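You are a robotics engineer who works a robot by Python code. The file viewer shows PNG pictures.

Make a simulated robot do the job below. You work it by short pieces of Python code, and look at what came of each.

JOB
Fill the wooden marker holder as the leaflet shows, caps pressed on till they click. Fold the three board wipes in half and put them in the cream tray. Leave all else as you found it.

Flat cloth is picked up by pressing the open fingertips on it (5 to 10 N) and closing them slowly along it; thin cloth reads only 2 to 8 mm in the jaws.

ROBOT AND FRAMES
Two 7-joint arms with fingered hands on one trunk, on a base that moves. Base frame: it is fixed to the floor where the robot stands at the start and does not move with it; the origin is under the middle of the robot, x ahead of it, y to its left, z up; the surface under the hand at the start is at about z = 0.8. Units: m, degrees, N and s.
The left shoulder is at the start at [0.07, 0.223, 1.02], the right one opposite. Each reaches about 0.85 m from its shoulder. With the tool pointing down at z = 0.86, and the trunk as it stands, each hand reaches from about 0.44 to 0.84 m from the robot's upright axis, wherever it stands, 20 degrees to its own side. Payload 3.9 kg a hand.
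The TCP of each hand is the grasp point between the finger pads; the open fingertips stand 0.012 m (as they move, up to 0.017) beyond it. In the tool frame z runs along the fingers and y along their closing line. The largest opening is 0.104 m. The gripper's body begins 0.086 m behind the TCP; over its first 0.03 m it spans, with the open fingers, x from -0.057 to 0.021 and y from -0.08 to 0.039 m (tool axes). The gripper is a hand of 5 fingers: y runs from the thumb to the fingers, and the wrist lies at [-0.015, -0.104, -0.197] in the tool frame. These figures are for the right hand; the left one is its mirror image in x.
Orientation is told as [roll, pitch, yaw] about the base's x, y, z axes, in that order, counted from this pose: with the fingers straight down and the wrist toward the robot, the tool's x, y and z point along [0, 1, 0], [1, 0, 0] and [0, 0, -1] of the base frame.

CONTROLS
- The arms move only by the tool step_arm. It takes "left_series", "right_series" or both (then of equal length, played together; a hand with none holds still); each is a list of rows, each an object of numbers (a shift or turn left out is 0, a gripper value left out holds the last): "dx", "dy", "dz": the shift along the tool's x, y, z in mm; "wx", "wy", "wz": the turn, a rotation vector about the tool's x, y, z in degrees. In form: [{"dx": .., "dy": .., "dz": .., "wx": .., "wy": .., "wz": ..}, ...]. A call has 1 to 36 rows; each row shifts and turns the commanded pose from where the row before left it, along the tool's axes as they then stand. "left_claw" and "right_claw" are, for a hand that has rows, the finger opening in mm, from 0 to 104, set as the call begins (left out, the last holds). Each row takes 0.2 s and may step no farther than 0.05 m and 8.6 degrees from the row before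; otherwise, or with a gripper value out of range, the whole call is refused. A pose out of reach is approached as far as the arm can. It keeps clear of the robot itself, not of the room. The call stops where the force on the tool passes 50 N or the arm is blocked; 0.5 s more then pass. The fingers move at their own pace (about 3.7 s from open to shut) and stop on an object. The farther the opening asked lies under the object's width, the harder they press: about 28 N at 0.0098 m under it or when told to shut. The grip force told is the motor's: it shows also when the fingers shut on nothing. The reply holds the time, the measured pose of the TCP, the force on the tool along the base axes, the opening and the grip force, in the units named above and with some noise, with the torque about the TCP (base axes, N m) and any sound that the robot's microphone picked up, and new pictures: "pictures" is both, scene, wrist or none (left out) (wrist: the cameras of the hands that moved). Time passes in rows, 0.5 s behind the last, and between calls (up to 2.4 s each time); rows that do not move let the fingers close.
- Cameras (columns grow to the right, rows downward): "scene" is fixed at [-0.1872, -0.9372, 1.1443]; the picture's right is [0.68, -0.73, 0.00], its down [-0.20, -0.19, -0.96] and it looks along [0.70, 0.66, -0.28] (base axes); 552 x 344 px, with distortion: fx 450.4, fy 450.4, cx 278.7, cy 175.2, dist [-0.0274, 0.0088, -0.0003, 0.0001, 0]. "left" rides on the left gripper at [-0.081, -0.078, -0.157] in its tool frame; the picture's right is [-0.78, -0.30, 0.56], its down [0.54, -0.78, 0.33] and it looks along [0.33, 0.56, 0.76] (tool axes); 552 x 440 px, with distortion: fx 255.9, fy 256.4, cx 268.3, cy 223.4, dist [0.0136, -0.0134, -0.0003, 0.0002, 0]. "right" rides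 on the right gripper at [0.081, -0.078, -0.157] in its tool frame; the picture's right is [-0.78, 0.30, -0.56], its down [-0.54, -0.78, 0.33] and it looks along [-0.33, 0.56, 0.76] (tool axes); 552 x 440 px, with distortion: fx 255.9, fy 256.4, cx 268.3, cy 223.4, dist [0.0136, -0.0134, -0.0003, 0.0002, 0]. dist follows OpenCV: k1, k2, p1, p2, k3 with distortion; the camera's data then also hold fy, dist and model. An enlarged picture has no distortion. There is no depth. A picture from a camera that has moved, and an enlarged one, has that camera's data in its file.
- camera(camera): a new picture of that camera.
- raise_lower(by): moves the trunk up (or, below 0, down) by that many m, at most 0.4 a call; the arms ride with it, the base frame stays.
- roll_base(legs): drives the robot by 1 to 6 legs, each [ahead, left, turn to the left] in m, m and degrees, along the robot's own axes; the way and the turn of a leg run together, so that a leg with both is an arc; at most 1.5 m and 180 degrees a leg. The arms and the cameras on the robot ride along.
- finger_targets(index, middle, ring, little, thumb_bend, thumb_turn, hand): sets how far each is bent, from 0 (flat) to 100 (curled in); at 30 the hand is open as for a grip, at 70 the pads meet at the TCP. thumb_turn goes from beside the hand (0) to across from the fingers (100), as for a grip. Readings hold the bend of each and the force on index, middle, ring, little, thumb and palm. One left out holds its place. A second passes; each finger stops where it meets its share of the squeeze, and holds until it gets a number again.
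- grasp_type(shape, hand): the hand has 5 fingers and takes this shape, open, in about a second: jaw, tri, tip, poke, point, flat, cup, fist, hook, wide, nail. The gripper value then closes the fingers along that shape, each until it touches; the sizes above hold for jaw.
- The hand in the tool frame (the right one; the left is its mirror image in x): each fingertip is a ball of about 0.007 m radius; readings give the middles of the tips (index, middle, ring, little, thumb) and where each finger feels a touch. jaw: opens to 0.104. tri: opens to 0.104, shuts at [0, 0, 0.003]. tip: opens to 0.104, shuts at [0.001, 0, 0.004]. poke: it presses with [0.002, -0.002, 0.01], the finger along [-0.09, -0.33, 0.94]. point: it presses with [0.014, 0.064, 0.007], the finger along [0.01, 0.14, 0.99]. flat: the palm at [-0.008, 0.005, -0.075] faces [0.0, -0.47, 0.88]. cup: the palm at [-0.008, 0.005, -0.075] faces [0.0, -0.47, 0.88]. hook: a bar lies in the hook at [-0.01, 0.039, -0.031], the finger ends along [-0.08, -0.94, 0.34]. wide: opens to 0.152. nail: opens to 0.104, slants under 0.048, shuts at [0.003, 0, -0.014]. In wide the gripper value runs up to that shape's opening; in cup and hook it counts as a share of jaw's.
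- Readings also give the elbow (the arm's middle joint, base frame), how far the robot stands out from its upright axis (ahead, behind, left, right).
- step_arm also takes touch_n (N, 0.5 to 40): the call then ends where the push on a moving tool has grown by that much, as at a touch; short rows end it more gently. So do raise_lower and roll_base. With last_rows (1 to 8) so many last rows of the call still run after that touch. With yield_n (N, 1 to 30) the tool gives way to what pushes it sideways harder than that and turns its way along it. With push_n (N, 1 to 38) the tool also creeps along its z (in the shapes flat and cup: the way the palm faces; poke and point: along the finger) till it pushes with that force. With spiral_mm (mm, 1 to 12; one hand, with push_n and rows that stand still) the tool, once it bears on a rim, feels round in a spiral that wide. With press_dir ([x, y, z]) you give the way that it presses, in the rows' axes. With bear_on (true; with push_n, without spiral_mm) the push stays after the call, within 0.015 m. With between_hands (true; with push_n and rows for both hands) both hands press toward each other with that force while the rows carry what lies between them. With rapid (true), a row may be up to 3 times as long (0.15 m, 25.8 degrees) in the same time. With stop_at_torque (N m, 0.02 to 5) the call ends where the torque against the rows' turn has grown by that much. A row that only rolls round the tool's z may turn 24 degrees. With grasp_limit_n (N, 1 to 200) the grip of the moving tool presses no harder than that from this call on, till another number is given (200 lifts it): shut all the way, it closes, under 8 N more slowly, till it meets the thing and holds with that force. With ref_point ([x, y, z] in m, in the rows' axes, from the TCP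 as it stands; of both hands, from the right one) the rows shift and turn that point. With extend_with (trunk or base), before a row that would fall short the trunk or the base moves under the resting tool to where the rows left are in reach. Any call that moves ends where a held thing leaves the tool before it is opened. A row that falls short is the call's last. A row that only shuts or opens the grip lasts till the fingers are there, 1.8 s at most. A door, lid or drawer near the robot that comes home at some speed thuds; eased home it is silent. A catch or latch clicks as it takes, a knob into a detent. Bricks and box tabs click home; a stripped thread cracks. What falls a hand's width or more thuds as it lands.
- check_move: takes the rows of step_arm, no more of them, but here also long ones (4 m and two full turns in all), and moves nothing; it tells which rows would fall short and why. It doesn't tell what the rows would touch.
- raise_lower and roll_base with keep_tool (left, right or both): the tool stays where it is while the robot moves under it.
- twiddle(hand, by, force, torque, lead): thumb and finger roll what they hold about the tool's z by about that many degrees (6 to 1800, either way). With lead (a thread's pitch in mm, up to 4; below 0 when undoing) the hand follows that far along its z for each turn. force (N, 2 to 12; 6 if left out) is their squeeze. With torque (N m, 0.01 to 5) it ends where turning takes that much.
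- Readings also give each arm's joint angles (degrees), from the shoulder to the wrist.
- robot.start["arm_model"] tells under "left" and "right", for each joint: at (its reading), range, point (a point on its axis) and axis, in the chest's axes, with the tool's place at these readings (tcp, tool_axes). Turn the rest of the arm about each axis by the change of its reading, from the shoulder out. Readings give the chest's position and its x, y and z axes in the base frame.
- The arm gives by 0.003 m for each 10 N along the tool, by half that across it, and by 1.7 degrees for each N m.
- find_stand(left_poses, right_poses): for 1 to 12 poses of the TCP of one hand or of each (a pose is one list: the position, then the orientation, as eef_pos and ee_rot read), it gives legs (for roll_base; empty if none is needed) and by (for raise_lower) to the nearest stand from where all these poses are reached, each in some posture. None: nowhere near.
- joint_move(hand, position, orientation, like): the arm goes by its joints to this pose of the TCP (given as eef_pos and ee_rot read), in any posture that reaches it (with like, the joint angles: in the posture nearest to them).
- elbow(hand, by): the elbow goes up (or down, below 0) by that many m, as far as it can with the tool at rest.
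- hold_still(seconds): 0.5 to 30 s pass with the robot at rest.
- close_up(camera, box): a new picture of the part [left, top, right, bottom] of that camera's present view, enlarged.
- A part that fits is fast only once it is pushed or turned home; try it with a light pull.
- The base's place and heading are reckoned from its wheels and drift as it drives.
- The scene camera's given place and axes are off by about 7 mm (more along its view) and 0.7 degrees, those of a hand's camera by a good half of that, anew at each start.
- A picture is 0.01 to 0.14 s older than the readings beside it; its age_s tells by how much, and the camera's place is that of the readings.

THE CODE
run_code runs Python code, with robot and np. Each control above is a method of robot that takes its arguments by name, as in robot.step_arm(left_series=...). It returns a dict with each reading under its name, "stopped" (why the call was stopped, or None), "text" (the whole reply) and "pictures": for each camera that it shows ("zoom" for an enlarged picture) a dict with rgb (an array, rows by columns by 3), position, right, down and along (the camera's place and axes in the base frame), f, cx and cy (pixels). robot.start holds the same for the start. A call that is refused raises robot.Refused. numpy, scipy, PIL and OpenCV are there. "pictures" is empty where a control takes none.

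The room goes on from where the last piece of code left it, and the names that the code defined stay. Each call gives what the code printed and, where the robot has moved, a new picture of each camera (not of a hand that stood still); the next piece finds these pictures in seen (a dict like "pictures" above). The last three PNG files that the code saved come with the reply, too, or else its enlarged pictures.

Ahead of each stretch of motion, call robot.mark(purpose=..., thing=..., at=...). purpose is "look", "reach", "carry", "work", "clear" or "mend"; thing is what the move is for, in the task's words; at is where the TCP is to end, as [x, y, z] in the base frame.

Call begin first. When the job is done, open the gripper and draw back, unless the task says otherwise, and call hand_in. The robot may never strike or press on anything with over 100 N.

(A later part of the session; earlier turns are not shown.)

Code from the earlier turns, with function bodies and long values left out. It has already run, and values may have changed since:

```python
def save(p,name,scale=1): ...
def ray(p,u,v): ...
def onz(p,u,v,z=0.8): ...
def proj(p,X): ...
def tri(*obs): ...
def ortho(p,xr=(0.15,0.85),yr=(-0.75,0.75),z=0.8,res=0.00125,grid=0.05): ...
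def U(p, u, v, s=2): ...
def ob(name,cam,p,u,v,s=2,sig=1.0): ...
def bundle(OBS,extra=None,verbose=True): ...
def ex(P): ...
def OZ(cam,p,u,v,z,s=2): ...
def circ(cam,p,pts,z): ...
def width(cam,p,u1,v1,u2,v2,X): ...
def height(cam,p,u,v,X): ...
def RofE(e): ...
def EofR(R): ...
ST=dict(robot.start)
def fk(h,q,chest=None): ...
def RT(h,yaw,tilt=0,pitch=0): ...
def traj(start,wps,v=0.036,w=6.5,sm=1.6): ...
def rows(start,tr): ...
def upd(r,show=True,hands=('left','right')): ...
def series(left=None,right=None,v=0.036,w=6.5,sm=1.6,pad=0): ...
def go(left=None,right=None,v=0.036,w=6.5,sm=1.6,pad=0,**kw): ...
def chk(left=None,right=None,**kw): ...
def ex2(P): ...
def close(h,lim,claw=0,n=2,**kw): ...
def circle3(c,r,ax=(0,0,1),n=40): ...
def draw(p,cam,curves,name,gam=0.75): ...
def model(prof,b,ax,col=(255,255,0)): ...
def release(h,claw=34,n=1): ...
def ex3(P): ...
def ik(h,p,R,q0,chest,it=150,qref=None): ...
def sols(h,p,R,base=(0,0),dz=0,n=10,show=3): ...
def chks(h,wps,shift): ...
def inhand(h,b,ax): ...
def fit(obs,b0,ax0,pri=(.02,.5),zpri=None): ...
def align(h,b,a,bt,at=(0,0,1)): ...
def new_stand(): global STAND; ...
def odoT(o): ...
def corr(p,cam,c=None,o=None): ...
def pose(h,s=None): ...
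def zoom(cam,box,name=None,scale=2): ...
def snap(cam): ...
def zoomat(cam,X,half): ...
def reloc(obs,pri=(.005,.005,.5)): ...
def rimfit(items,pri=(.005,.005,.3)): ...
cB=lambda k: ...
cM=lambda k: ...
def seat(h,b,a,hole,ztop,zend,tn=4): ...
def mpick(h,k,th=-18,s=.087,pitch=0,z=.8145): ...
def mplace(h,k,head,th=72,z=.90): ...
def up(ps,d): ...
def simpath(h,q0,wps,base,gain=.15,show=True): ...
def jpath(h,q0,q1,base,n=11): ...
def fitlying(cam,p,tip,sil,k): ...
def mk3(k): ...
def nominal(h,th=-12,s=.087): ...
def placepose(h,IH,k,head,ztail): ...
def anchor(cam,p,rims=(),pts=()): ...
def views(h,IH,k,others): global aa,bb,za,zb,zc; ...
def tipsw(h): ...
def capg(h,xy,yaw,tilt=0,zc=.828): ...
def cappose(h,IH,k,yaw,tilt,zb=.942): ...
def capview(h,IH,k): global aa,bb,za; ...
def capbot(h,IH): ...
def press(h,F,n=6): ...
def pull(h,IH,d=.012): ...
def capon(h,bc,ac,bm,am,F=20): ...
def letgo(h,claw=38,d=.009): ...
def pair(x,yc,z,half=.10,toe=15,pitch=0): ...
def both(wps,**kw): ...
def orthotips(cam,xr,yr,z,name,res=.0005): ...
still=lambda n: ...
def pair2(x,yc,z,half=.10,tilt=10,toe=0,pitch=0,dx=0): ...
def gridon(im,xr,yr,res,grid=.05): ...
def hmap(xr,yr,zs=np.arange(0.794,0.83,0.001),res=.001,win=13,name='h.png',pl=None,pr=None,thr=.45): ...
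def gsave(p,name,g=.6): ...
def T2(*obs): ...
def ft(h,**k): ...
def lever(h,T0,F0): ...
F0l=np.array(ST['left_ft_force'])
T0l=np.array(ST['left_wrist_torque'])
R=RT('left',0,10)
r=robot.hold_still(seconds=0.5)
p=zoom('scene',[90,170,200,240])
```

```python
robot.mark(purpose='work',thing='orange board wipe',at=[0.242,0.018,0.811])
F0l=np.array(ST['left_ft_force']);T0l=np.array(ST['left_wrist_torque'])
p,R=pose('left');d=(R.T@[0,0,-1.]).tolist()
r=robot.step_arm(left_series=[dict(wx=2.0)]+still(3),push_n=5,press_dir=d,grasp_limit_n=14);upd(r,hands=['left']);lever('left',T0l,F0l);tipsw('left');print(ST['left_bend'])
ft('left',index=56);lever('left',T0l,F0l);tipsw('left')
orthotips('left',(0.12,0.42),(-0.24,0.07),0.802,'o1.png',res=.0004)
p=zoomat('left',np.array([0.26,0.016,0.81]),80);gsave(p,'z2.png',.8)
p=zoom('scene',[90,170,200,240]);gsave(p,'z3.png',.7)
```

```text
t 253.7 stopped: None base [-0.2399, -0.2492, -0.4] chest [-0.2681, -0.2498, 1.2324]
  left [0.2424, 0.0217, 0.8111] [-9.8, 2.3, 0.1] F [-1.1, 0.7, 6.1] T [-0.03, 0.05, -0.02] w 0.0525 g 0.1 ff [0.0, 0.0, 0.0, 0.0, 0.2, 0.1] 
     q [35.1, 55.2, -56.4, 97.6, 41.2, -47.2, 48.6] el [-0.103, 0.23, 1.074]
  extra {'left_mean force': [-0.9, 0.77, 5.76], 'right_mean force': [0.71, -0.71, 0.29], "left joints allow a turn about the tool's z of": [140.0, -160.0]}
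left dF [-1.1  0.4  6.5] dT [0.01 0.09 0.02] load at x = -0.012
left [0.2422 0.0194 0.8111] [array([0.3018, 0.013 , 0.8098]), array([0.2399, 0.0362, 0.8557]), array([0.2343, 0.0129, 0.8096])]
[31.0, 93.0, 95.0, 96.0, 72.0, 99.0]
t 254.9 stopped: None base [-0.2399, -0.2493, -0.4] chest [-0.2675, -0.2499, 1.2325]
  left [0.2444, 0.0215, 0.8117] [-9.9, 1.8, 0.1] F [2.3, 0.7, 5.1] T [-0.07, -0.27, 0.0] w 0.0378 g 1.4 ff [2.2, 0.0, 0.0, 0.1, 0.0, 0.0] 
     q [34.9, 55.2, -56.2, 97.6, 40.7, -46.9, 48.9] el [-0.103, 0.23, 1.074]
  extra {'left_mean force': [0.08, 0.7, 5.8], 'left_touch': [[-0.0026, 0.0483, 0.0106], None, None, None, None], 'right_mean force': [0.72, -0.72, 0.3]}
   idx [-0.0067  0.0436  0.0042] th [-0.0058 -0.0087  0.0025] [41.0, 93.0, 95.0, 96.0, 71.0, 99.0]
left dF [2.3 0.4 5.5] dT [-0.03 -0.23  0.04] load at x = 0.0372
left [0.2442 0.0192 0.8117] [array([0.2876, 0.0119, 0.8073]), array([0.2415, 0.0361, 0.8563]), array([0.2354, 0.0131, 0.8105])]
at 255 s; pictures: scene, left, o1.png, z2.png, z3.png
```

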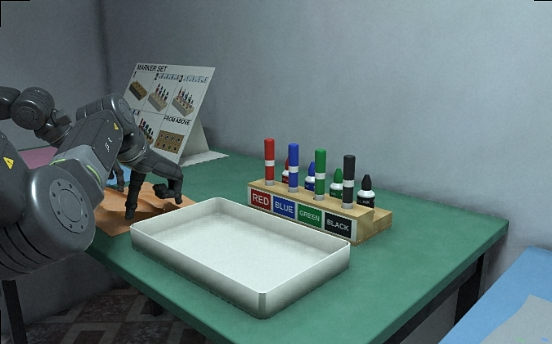

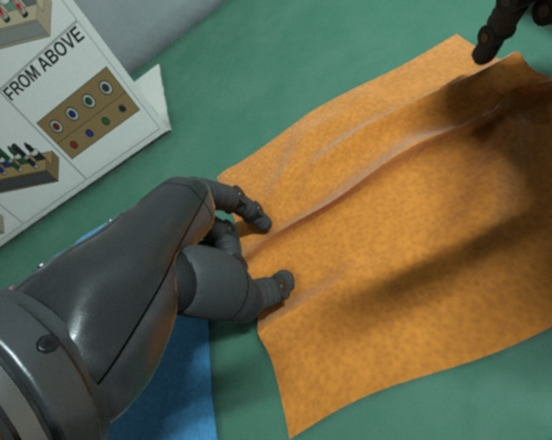

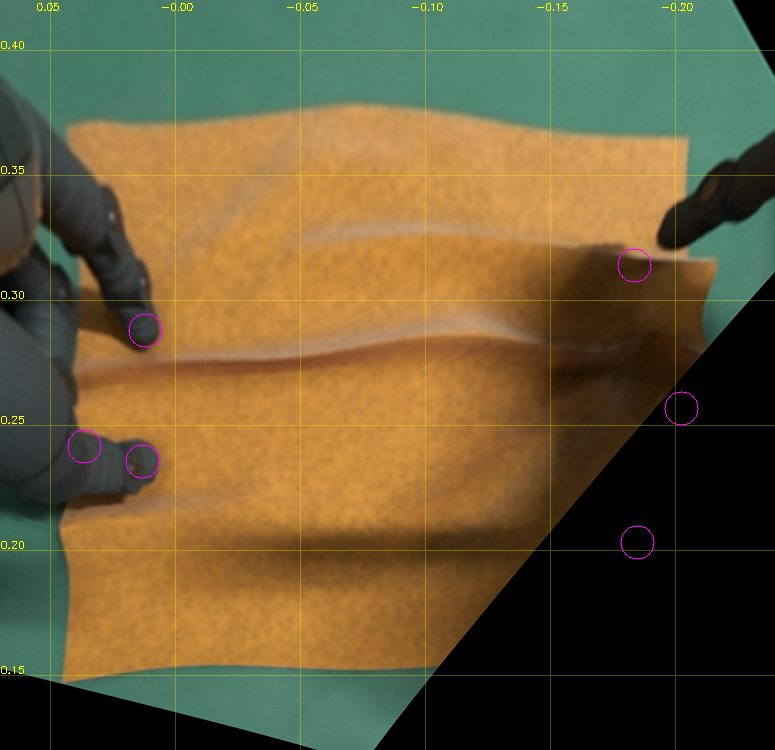

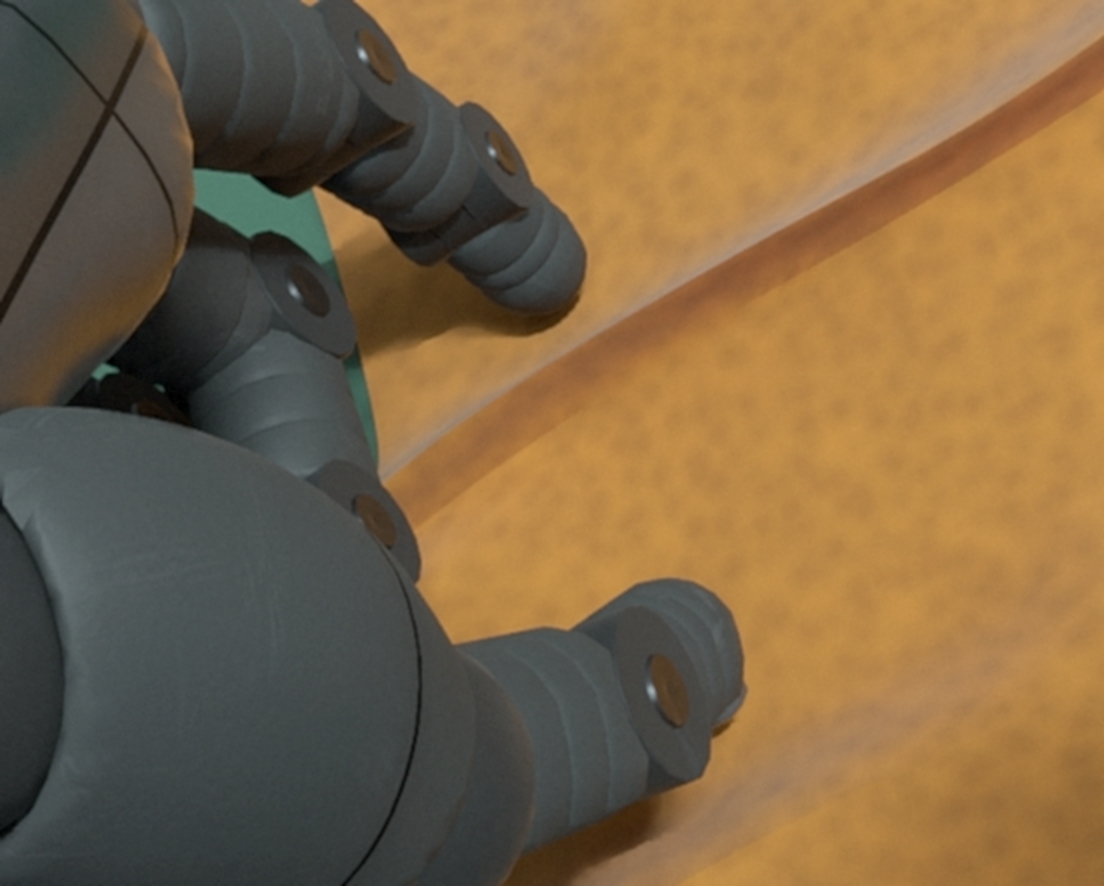

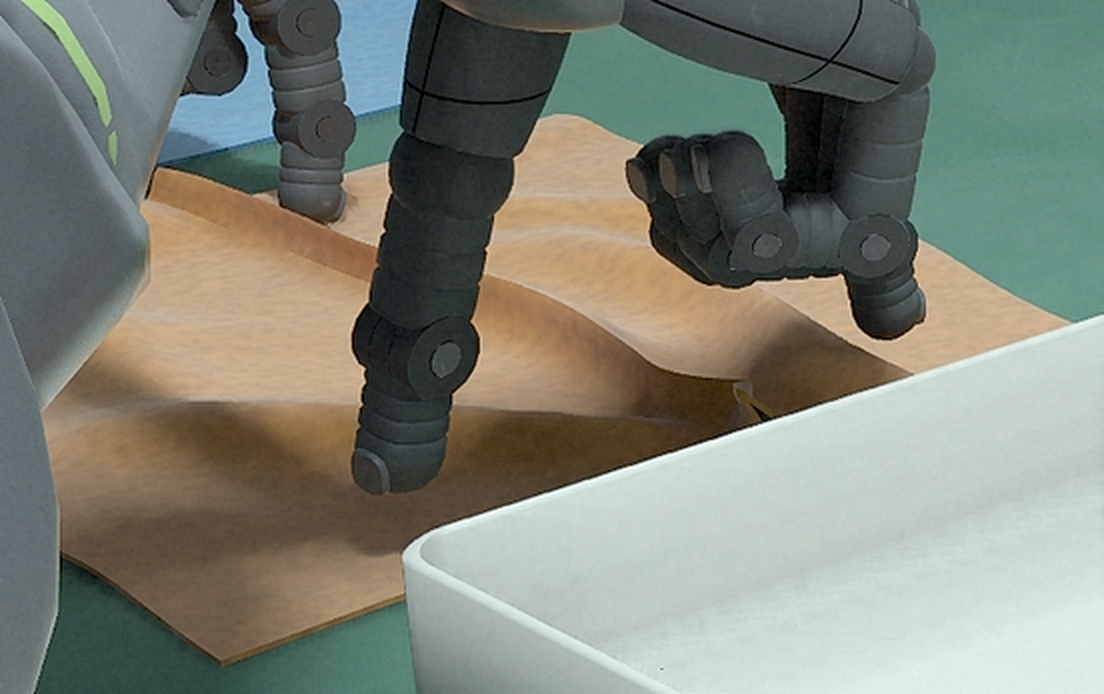

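```python
print(OZ('scene',p,160,168,0.812),OZ('scene',p,160,168,0.817),OZ('scene',p,160,168,0.822))
p0,R=pose('left')
def wrow(h,d,w=(0,0,0)):
    R=pose(h)[1];a=R.T@np.array(d,float)*1000;b=R.T@np.array(w,float)
    return dict(dx=float(a[0]),dy=float(a[1]),dz=float(a[2]),wx=float(b[0]),wy=float(b[1]),wz=float(b[2]))
# first row: up 2.6 mm at the TCP while pitching 2 deg onto the index (index: 1.1 mm less deep)
S=[wrow('left',[0,0,0.0026],[0,2.0,0])]+[wrow('left',[-0.004,0,0])]*4
r=robot.step_arm(left_series=S);upd(r,hands=['left']);lever('left',T0l,F0l);tipsw('left');print(ST['left_bend'])
orthotips('left',(0.12,0.42),(-0.24,0.07),0.802,'o1.png',res=.0004)
p=zoomat('left',np.array([0.25,0.016,0.81]),80);gsave(p,'z2.png',.8)
p=zoom('scene',[90,170,200,240]);gsave(p,'z3.png',.7)
```

```text
[0.2663 0.0457 0.812 ] [0.2596 0.0309 0.817 ] [0.2528 0.0161 0.822 ]
t 256.2 stopped: stopped in row 3 (left hand): the held thing left the tool; the commanded pose is now the measured one base [-0.2399, -0.2493, -0.4] chest [-0.2672, -0.2496, 1.2324]
  left [0.2385, 0.0218, 0.8136] [-10.0, 3.5, -0.2] F [0.9, -0.2, 1.1] T [-0.06, -0.09, -0.05] w 0.0321 g 0.8 ff [0.5, 0.0, 0.0, 0.0, 0.0, 0.0] 
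     q [35.5, 55.8, -56.4, 98.1, 43.2, -48.2, 47.7] el [-0.103, 0.232, 1.077]
  extra {'left_touch': [[-0.0017, 0.0425, 0.012], None, None, None, None], "left joints allow a turn about the tool's z of": [140.0, -160.0], 'stopped in row 3 (left hand)': 'the held thing left the tool; the commanded pose is now the measured one'}
left dF [ 0.9 -0.5  1.5] dT [-0.02 -0.05 -0.01] load at x = 0.0267
left [0.2383 0.0195 0.8136] [array([0.2774, 0.0115, 0.8081]), array([0.237 , 0.0365, 0.8582]), array([0.2302, 0.0142, 0.8119])]
[45.0, 93.0, 95.0, 96.0, 71.0, 99.0]
at 256 s; pictures: scene, left, o1.png, z2.png, z3.png
```

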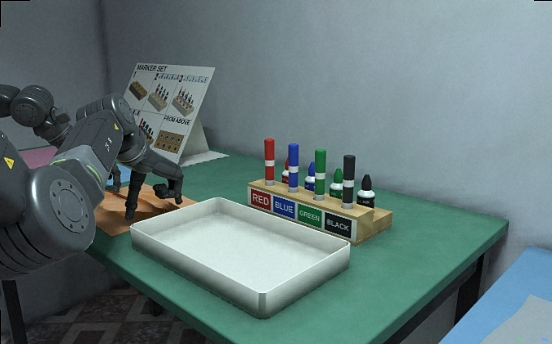

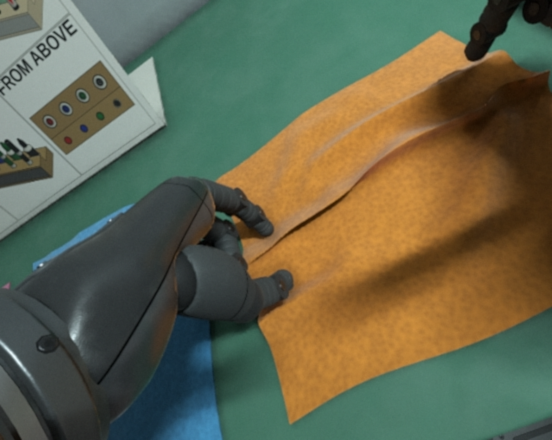

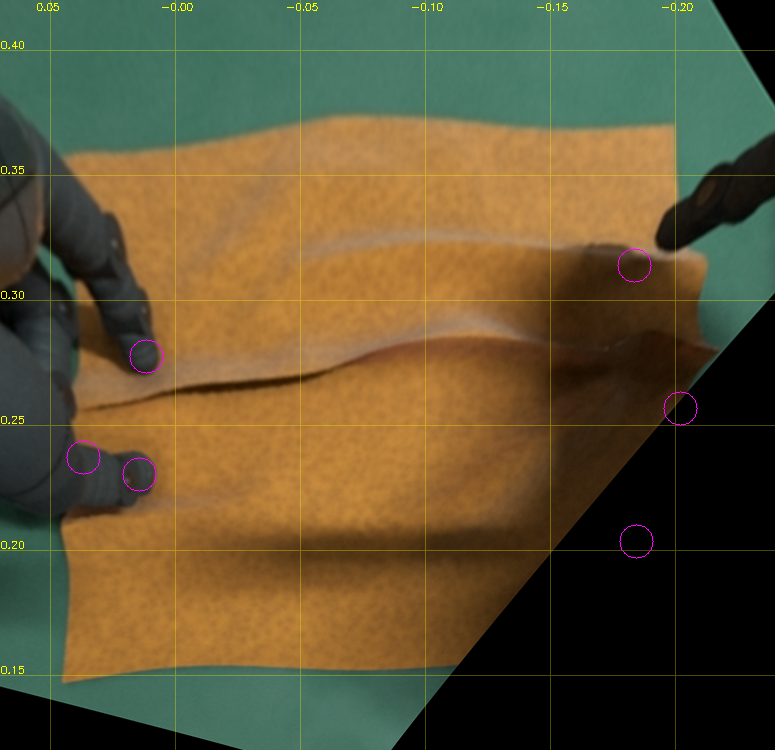

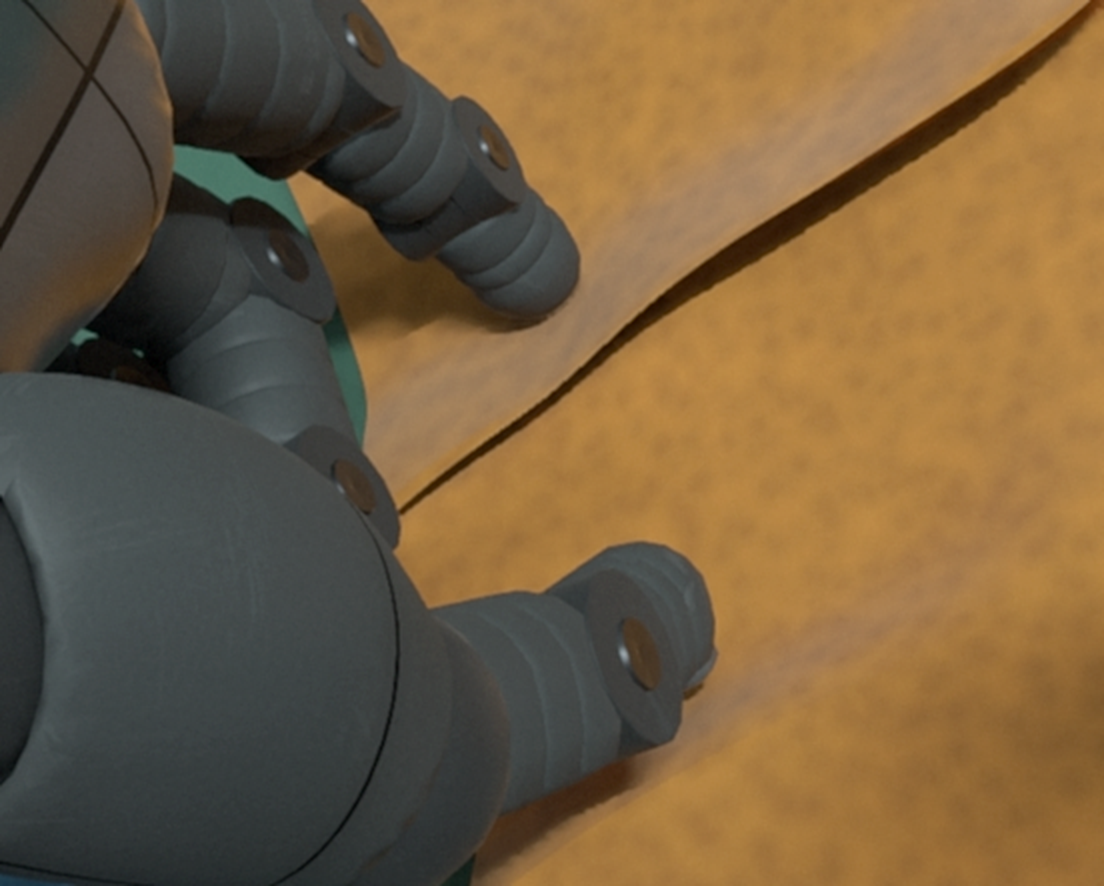

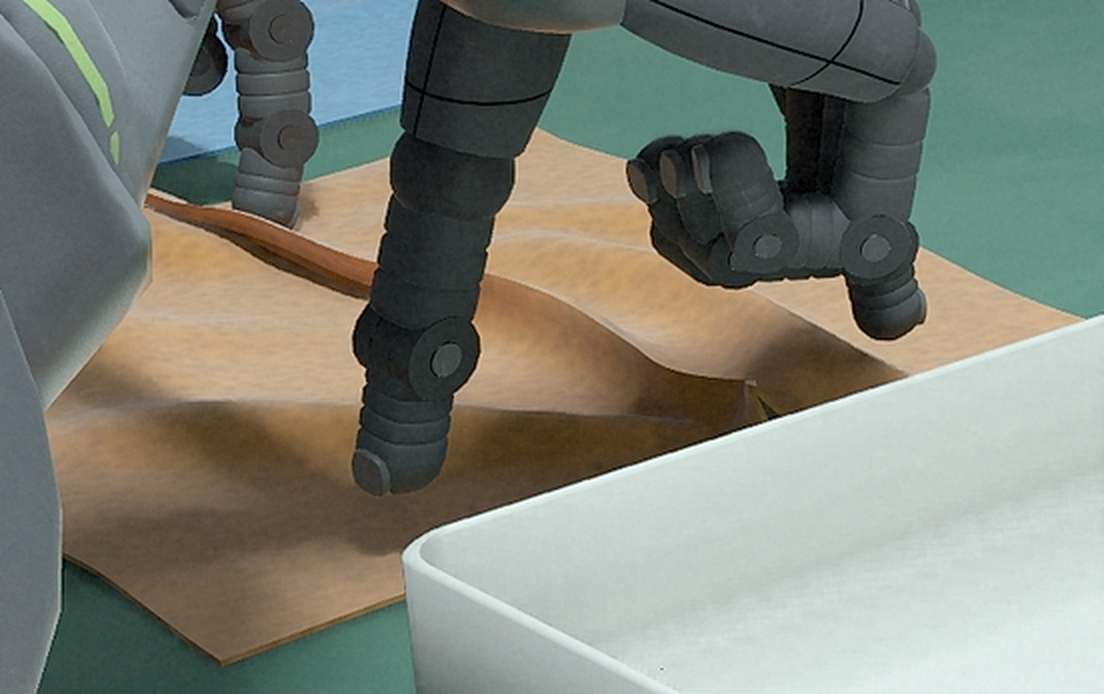

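```python
robot.mark(purpose='mend',thing='orange board wipe',at=[0.251,0.018,0.824])
S=[wrow('left',[0.006,0,-0.0003]),wrow('left',[0.007,0,0]),wrow('left',[0,0,0.002]),wrow('left',[0,0,0.009])]
r=robot.step_arm(left_series=S);upd(r,hands=['left']);tipsw('left');print(ST['left_bend'])
orthotips('left',(0.12,0.42),(-0.24,0.07),0.802,'o1.png',res=.0004)
p=zoomat('left',np.array([0.26,0.016,0.81]),80);gsave(p,'z2.png',.8)
p=zoom('scene',[90,170,200,240]);gsave(p,'z3.png',.7)
```

```text
t 257.5 stopped: None base [-0.2399, -0.2492, -0.4] chest [-0.2673, -0.2496, 1.2324]
  left [0.2514, 0.0215, 0.8241] [-10.0, 3.7, -0.2] F [0.0, 0.1, -0.4] T [-0.02, -0.03, -0.03] w 0.0201 g 0.1 ff [0.0, 0.1, 0.0, 0.0, 0.1, 0.1] 
     q [37.7, 54.7, -56.1, 96.5, 45.3, -49.8, 45.7] el [-0.094, 0.228, 1.078]
  extra {"left joints allow a turn about the tool's z of": [130.0, -170.0]}
left [0.2512 0.0192 0.8241] [array([0.2769, 0.0126, 0.8201]), array([0.25  , 0.0362, 0.8687]), array([0.2425, 0.014 , 0.8225])]
[55.0, 93.0, 95.0, 96.0, 69.0, 99.0]
at 258 s; pictures: scene, left, o1.png, z2.png, z3.png
```

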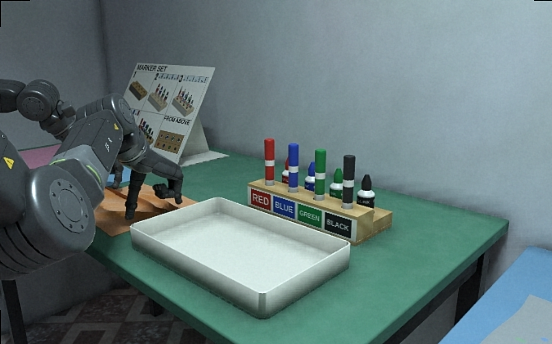

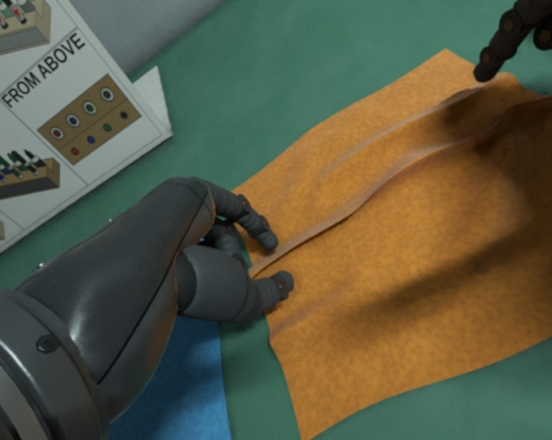

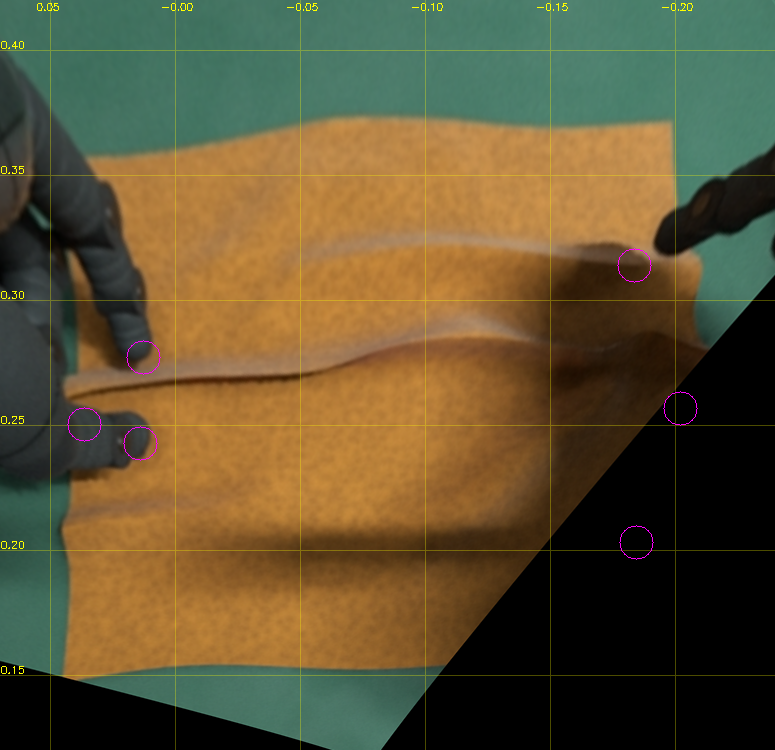

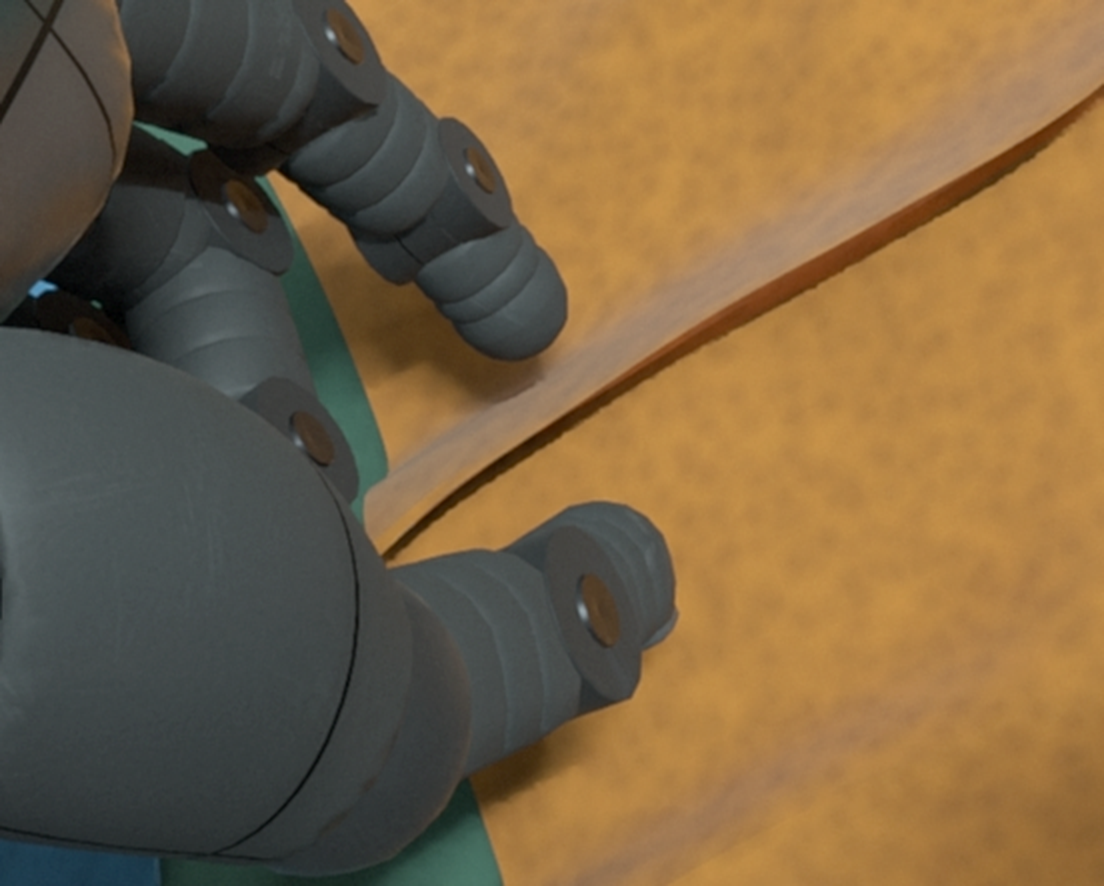

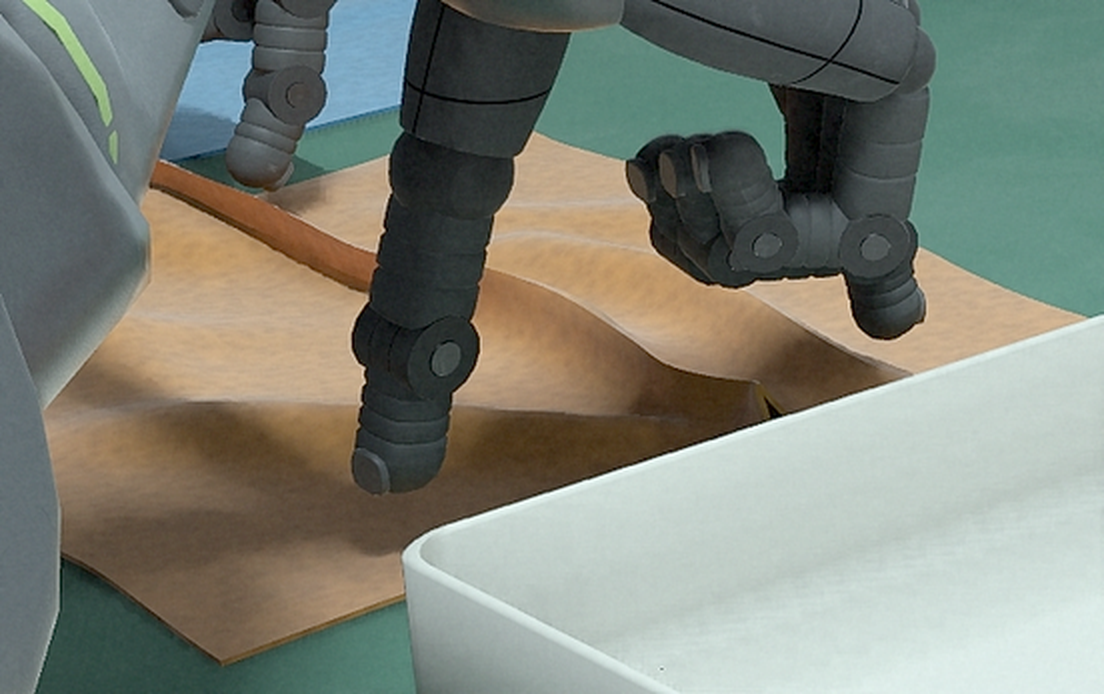

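```python
zs_=p; zl=zoomat('left',np.array([0.26,0.016,0.81]),80)
# lip of the ridge: scene ray against the left camera's lip line
for (u,v) in[(200,178),(260,198),(320,235)]:
    for z in(0.810,0.814,0.818):
        X=OZ('scene',zs_,u,v,z);print((u,v),X.round(4),(proj(corr(zl,'left'),X)[0]*2).round())
R=RT('left',0,4)
chk(left=[(np.array([0.266,0.018,0.824]),R),(np.array([0.266,0.018,0.814]),R)])
```

```text
(200, 178) [0.2719 0.0375 0.81  ] [366. 438.]
(200, 178) [0.2665 0.0259 0.814 ] [448. 426.]
(200, 178) [0.261  0.0142 0.818 ] [537. 413.]
(260, 198) [0.2744 0.0134 0.81  ] [530. 331.]
(260, 198) [0.2689 0.002  0.814 ] [618. 316.]
(260, 198) [ 0.2634 -0.0093  0.818 ] [713. 299.]
(320, 235) [ 0.2708 -0.021   0.81  ] [798. 221.]
(320, 235) [ 0.2654 -0.032   0.814 ] [897. 202.]
(320, 235) [ 0.26   -0.0429  0.818 ] [1005.  181.]
rows 3
every row is in reach
left fingertips at the last pose, as now bent (base frame): [[0.292, 0.014, 0.81], [0.262, 0.033, 0.86], [0.259, 0.049, 0.868], [0.258, 0.061, 0.873], [0.257, 0.015, 0.811]]
at 258 s; pictures: scene, 410_zoom.png
```

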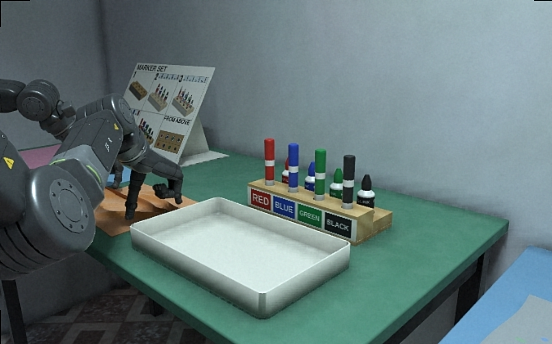

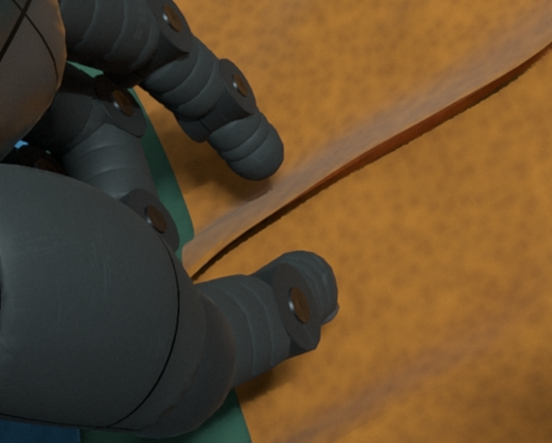

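```python
robot.mark(purpose='reach',thing='orange board wipe',at=[0.267,0.016,0.814])
R=RT('left',0,4)
r=go(left=[(np.array([0.267,0.016,0.829]),R,0.008)],left_claw=27,pad=1);tipsw('left')
r=go(left=[(np.array([0.267,0.016,0.8138]),R,0.008)]);tipsw('left')
p=zoomat('left',np.array([0.265,0.016,0.81]),60);gsave(p,'z1.png',.8)
r=close('left',10,n=3);tipsw('left')
p=zoomat('left',np.array([0.265,0.016,0.81]),60);gsave(p,'z2.png',.8)
p=zoom('scene',[90,170,150,208]);gsave(p,'z3.png',.7)
```

```text
t 258.9 stopped: None base [-0.2399, -0.2492, -0.4] chest [-0.2671, -0.2497, 1.2324]
  left [0.2672, 0.0185, 0.8292] [-3.9, 0.0, 0.0] F [0.0, -0.2, -0.5] T [0.01, -0.03, -0.01] w 0.0264 g 0.1 ff [0.0, 0.0, 0.0, 0.1, 0.1, 0.0] 
     q [38.7, 51.9, -56.6, 97.4, 35.2, -53.7, 48.9] el [-0.084, 0.218, 1.07]
  extra {"left joints allow a turn about the tool's z of": [140.0, -170.0]}
left [0.267  0.0162 0.8292] [array([0.2878, 0.0156, 0.825 ]), array([0.2629, 0.0283, 0.8752]), array([0.245 , 0.016 , 0.8255])]
t 260.0 stopped: None base [-0.2399, -0.2492, -0.4] chest [-0.2671, -0.2497, 1.2324]
  left [0.2673, 0.0189, 0.8134] [-3.9, 0.0, 0.0] F [-0.3, 0.1, -0.4] T [-0.01, -0.06, -0.02] w 0.0264 g 0.0 ff [0.0, 0.0, 0.0, 0.1, 0.1, 0.0] 
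     q [37.5, 50.9, -56.9, 95.4, 34.0, -51.9, 48.9] el [-0.085, 0.214, 1.064]
  extra {"left joints allow a turn about the tool's z of": [130.0, -160.0]}
left [0.2671 0.0166 0.8134] [array([0.2879, 0.016 , 0.8092]), array([0.263 , 0.0287, 0.8594]), array([0.2451, 0.0164, 0.8097])]
t 262.6 stopped: None base [-0.2399, -0.2492, -0.4] chest [-0.2671, -0.2498, 1.2324]
  left [0.267, 0.0185, 0.8135] [-4.0, 0.1, 0.5] F [-0.2, -0.2, 0.4] T [-0.02, -0.04, -0.01] w 0.0 g 9.9 ff [0.0, 0.0, 0.0, 0.0, 0.0, 0.0] 
     q [37.4, 50.8, -56.8, 95.5, 33.6, -52.3, 49.5] el [-0.084, 0.213, 1.063]
  extra {'left_mean force': [-0.13, 0.01, 0.9], 'right_mean force': [0.73, -0.7, 0.3], "left joints allow a turn about the tool's z of": [130.0, -160.0]}
   tips [[-0.007, 0.0033, 0.0039], [0.0086, -0.004, -0.0574], [0.025, -0.0053, -0.0638], [0.0372, -0.0058, -0.0692], [0.0044, -0.0057, 0.0033]] [70.0, 100.0, 100.0, 100.0, 70.0, 100.0]
left [0.2668 0.0162 0.8135] [array([0.2701, 0.0089, 0.8101]), array([0.2628, 0.0287, 0.8702]), array([0.261 , 0.0203, 0.8099])]
at 263 s; pictures: scene, left, z1.png, z2.png, z3.png
```

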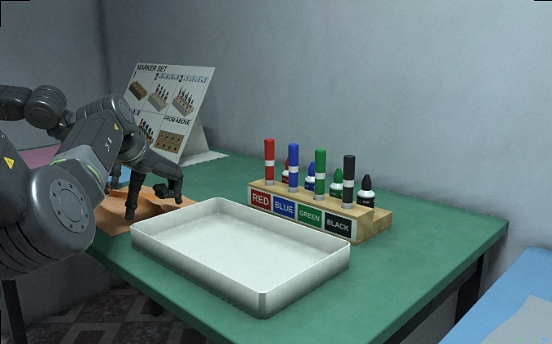

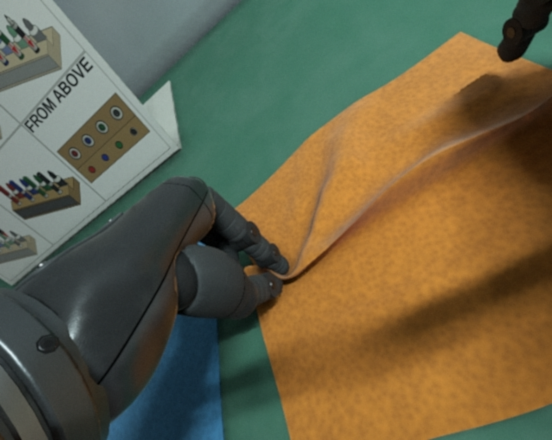

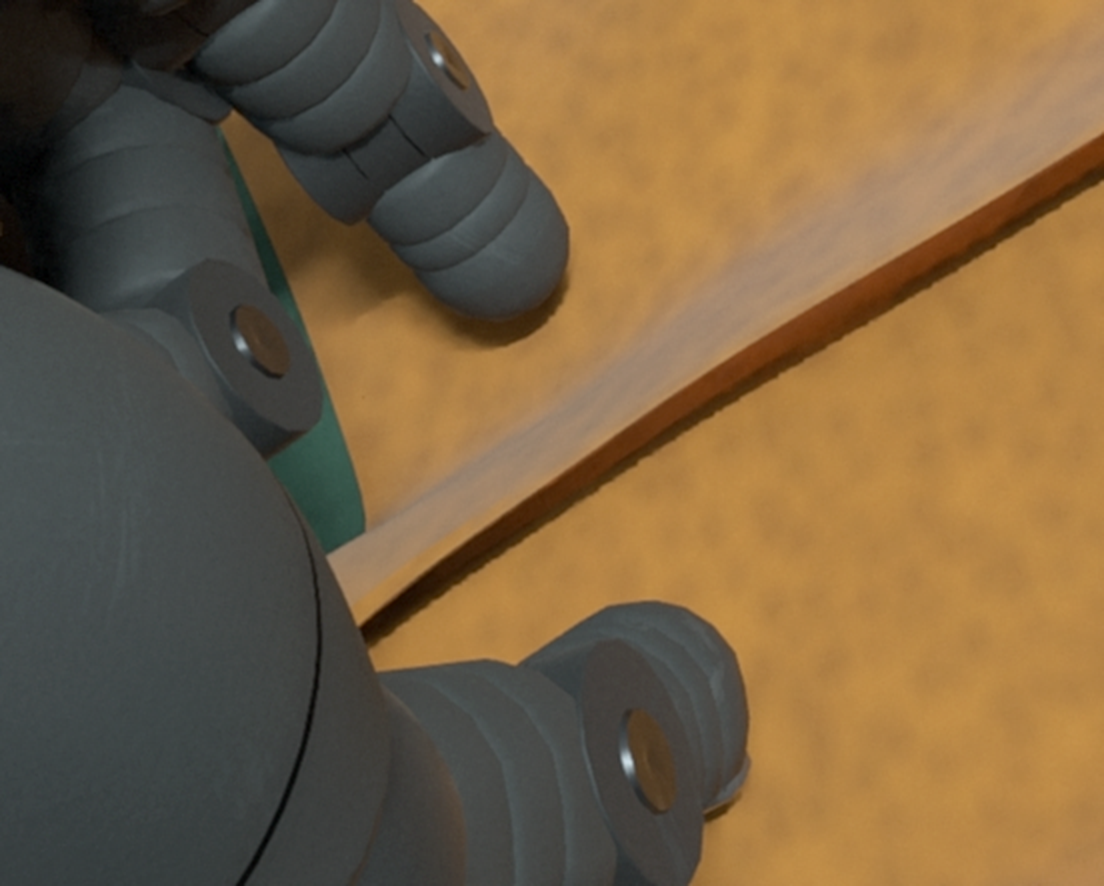

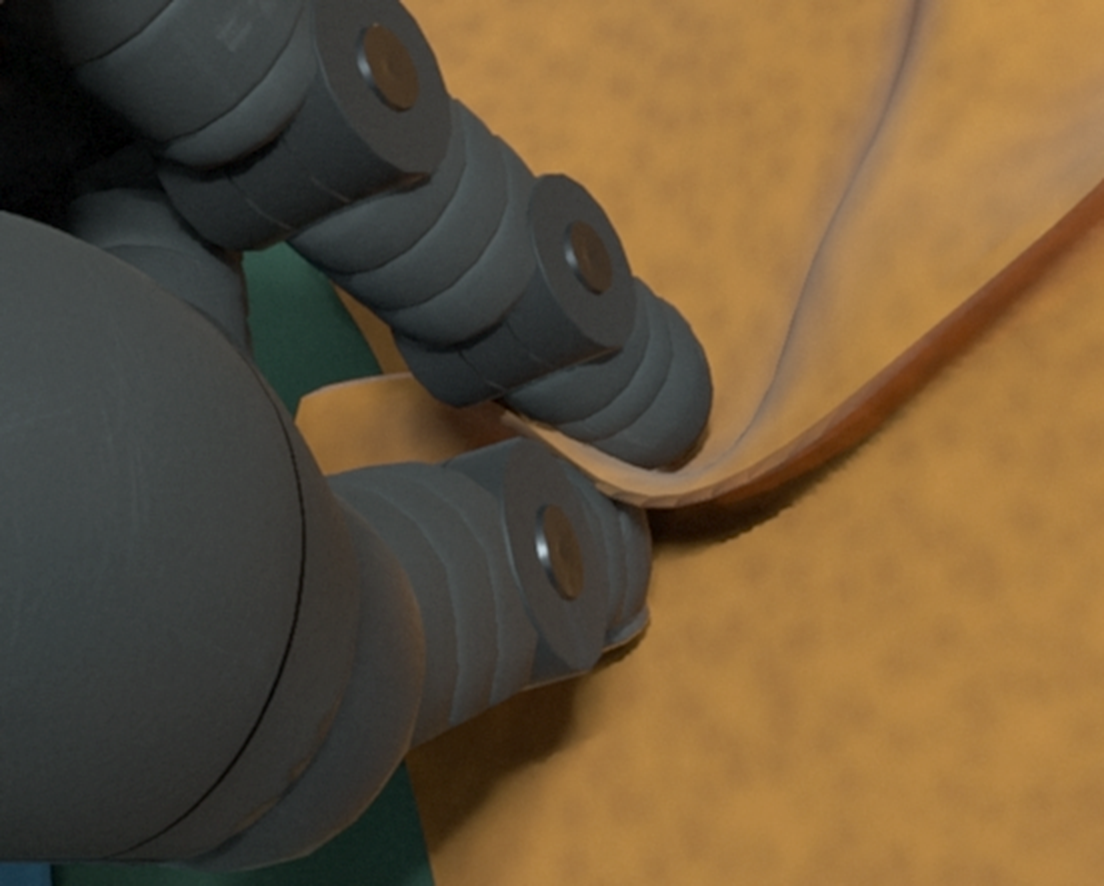

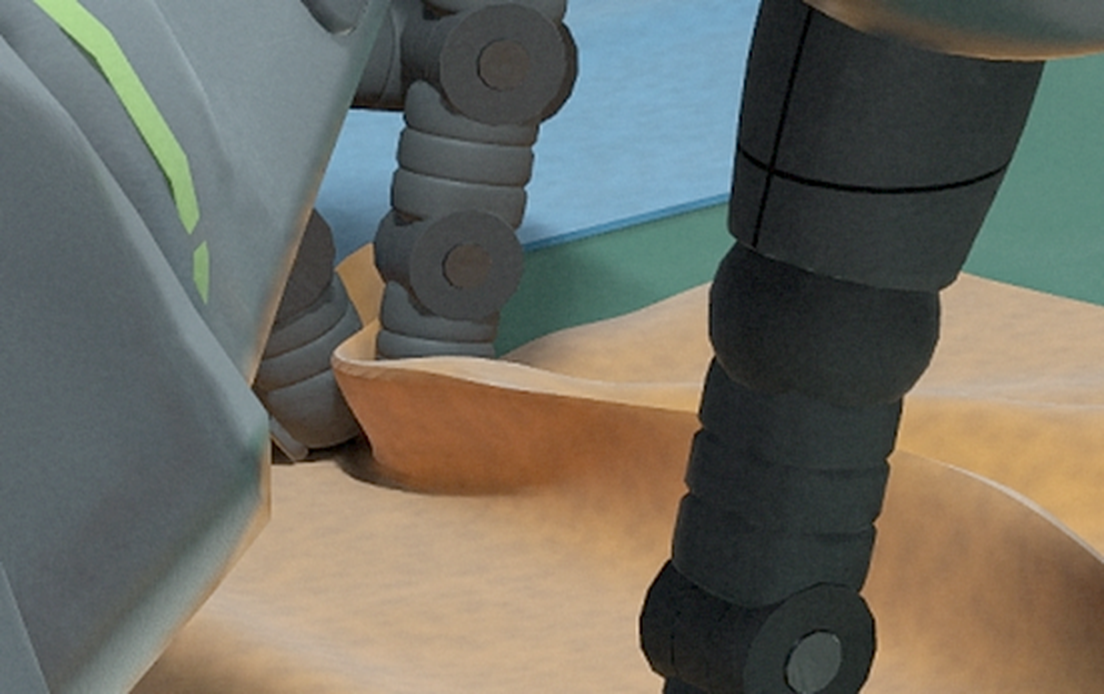

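```python
robot.mark(purpose='work',thing='orange board wipe',at=[0.267,0.016,0.845])
p0,R=pose('left')
r=go(left=[(p0+[0,0,0.03],R,0.008)]);tipsw('left')
p=zoomat('left',np.array([0.265,0.016,0.84]),60);gsave(p,'z1.png',.8)
p=zoom('scene',[80,160,210,241]);gsave(p,'z3.png',.7)
p=zoom('right',[100,100,400,340]);gsave(p,'z2.png',.7)
```

```text
t 264.3 stopped: None base [-0.2399, -0.2492, -0.4] chest [-0.2671, -0.2497, 1.2324]
  left [0.267, 0.0181, 0.8433] [-4.0, 0.1, 0.5] F [0.0, -0.3, -0.4] T [0.02, -0.01, -0.01] w 0.0 g 10.2 ff [0.1, 0.1, 0.1, 0.0, 0.1, 0.0] 
     q [39.3, 52.4, -55.6, 99.2, 36.0, -56.0, 49.1] el [-0.083, 0.22, 1.074]
  extra {"left joints allow a turn about the tool's z of": [170.0, -150.0]}
left [0.2668 0.0158 0.8433] [array([0.2692, 0.0087, 0.8394]), array([0.264 , 0.0289, 0.9   ]), array([0.2604, 0.02  , 0.8391])]
at 264 s; pictures: scene, left, z1.png, z3.png, z2.png
```

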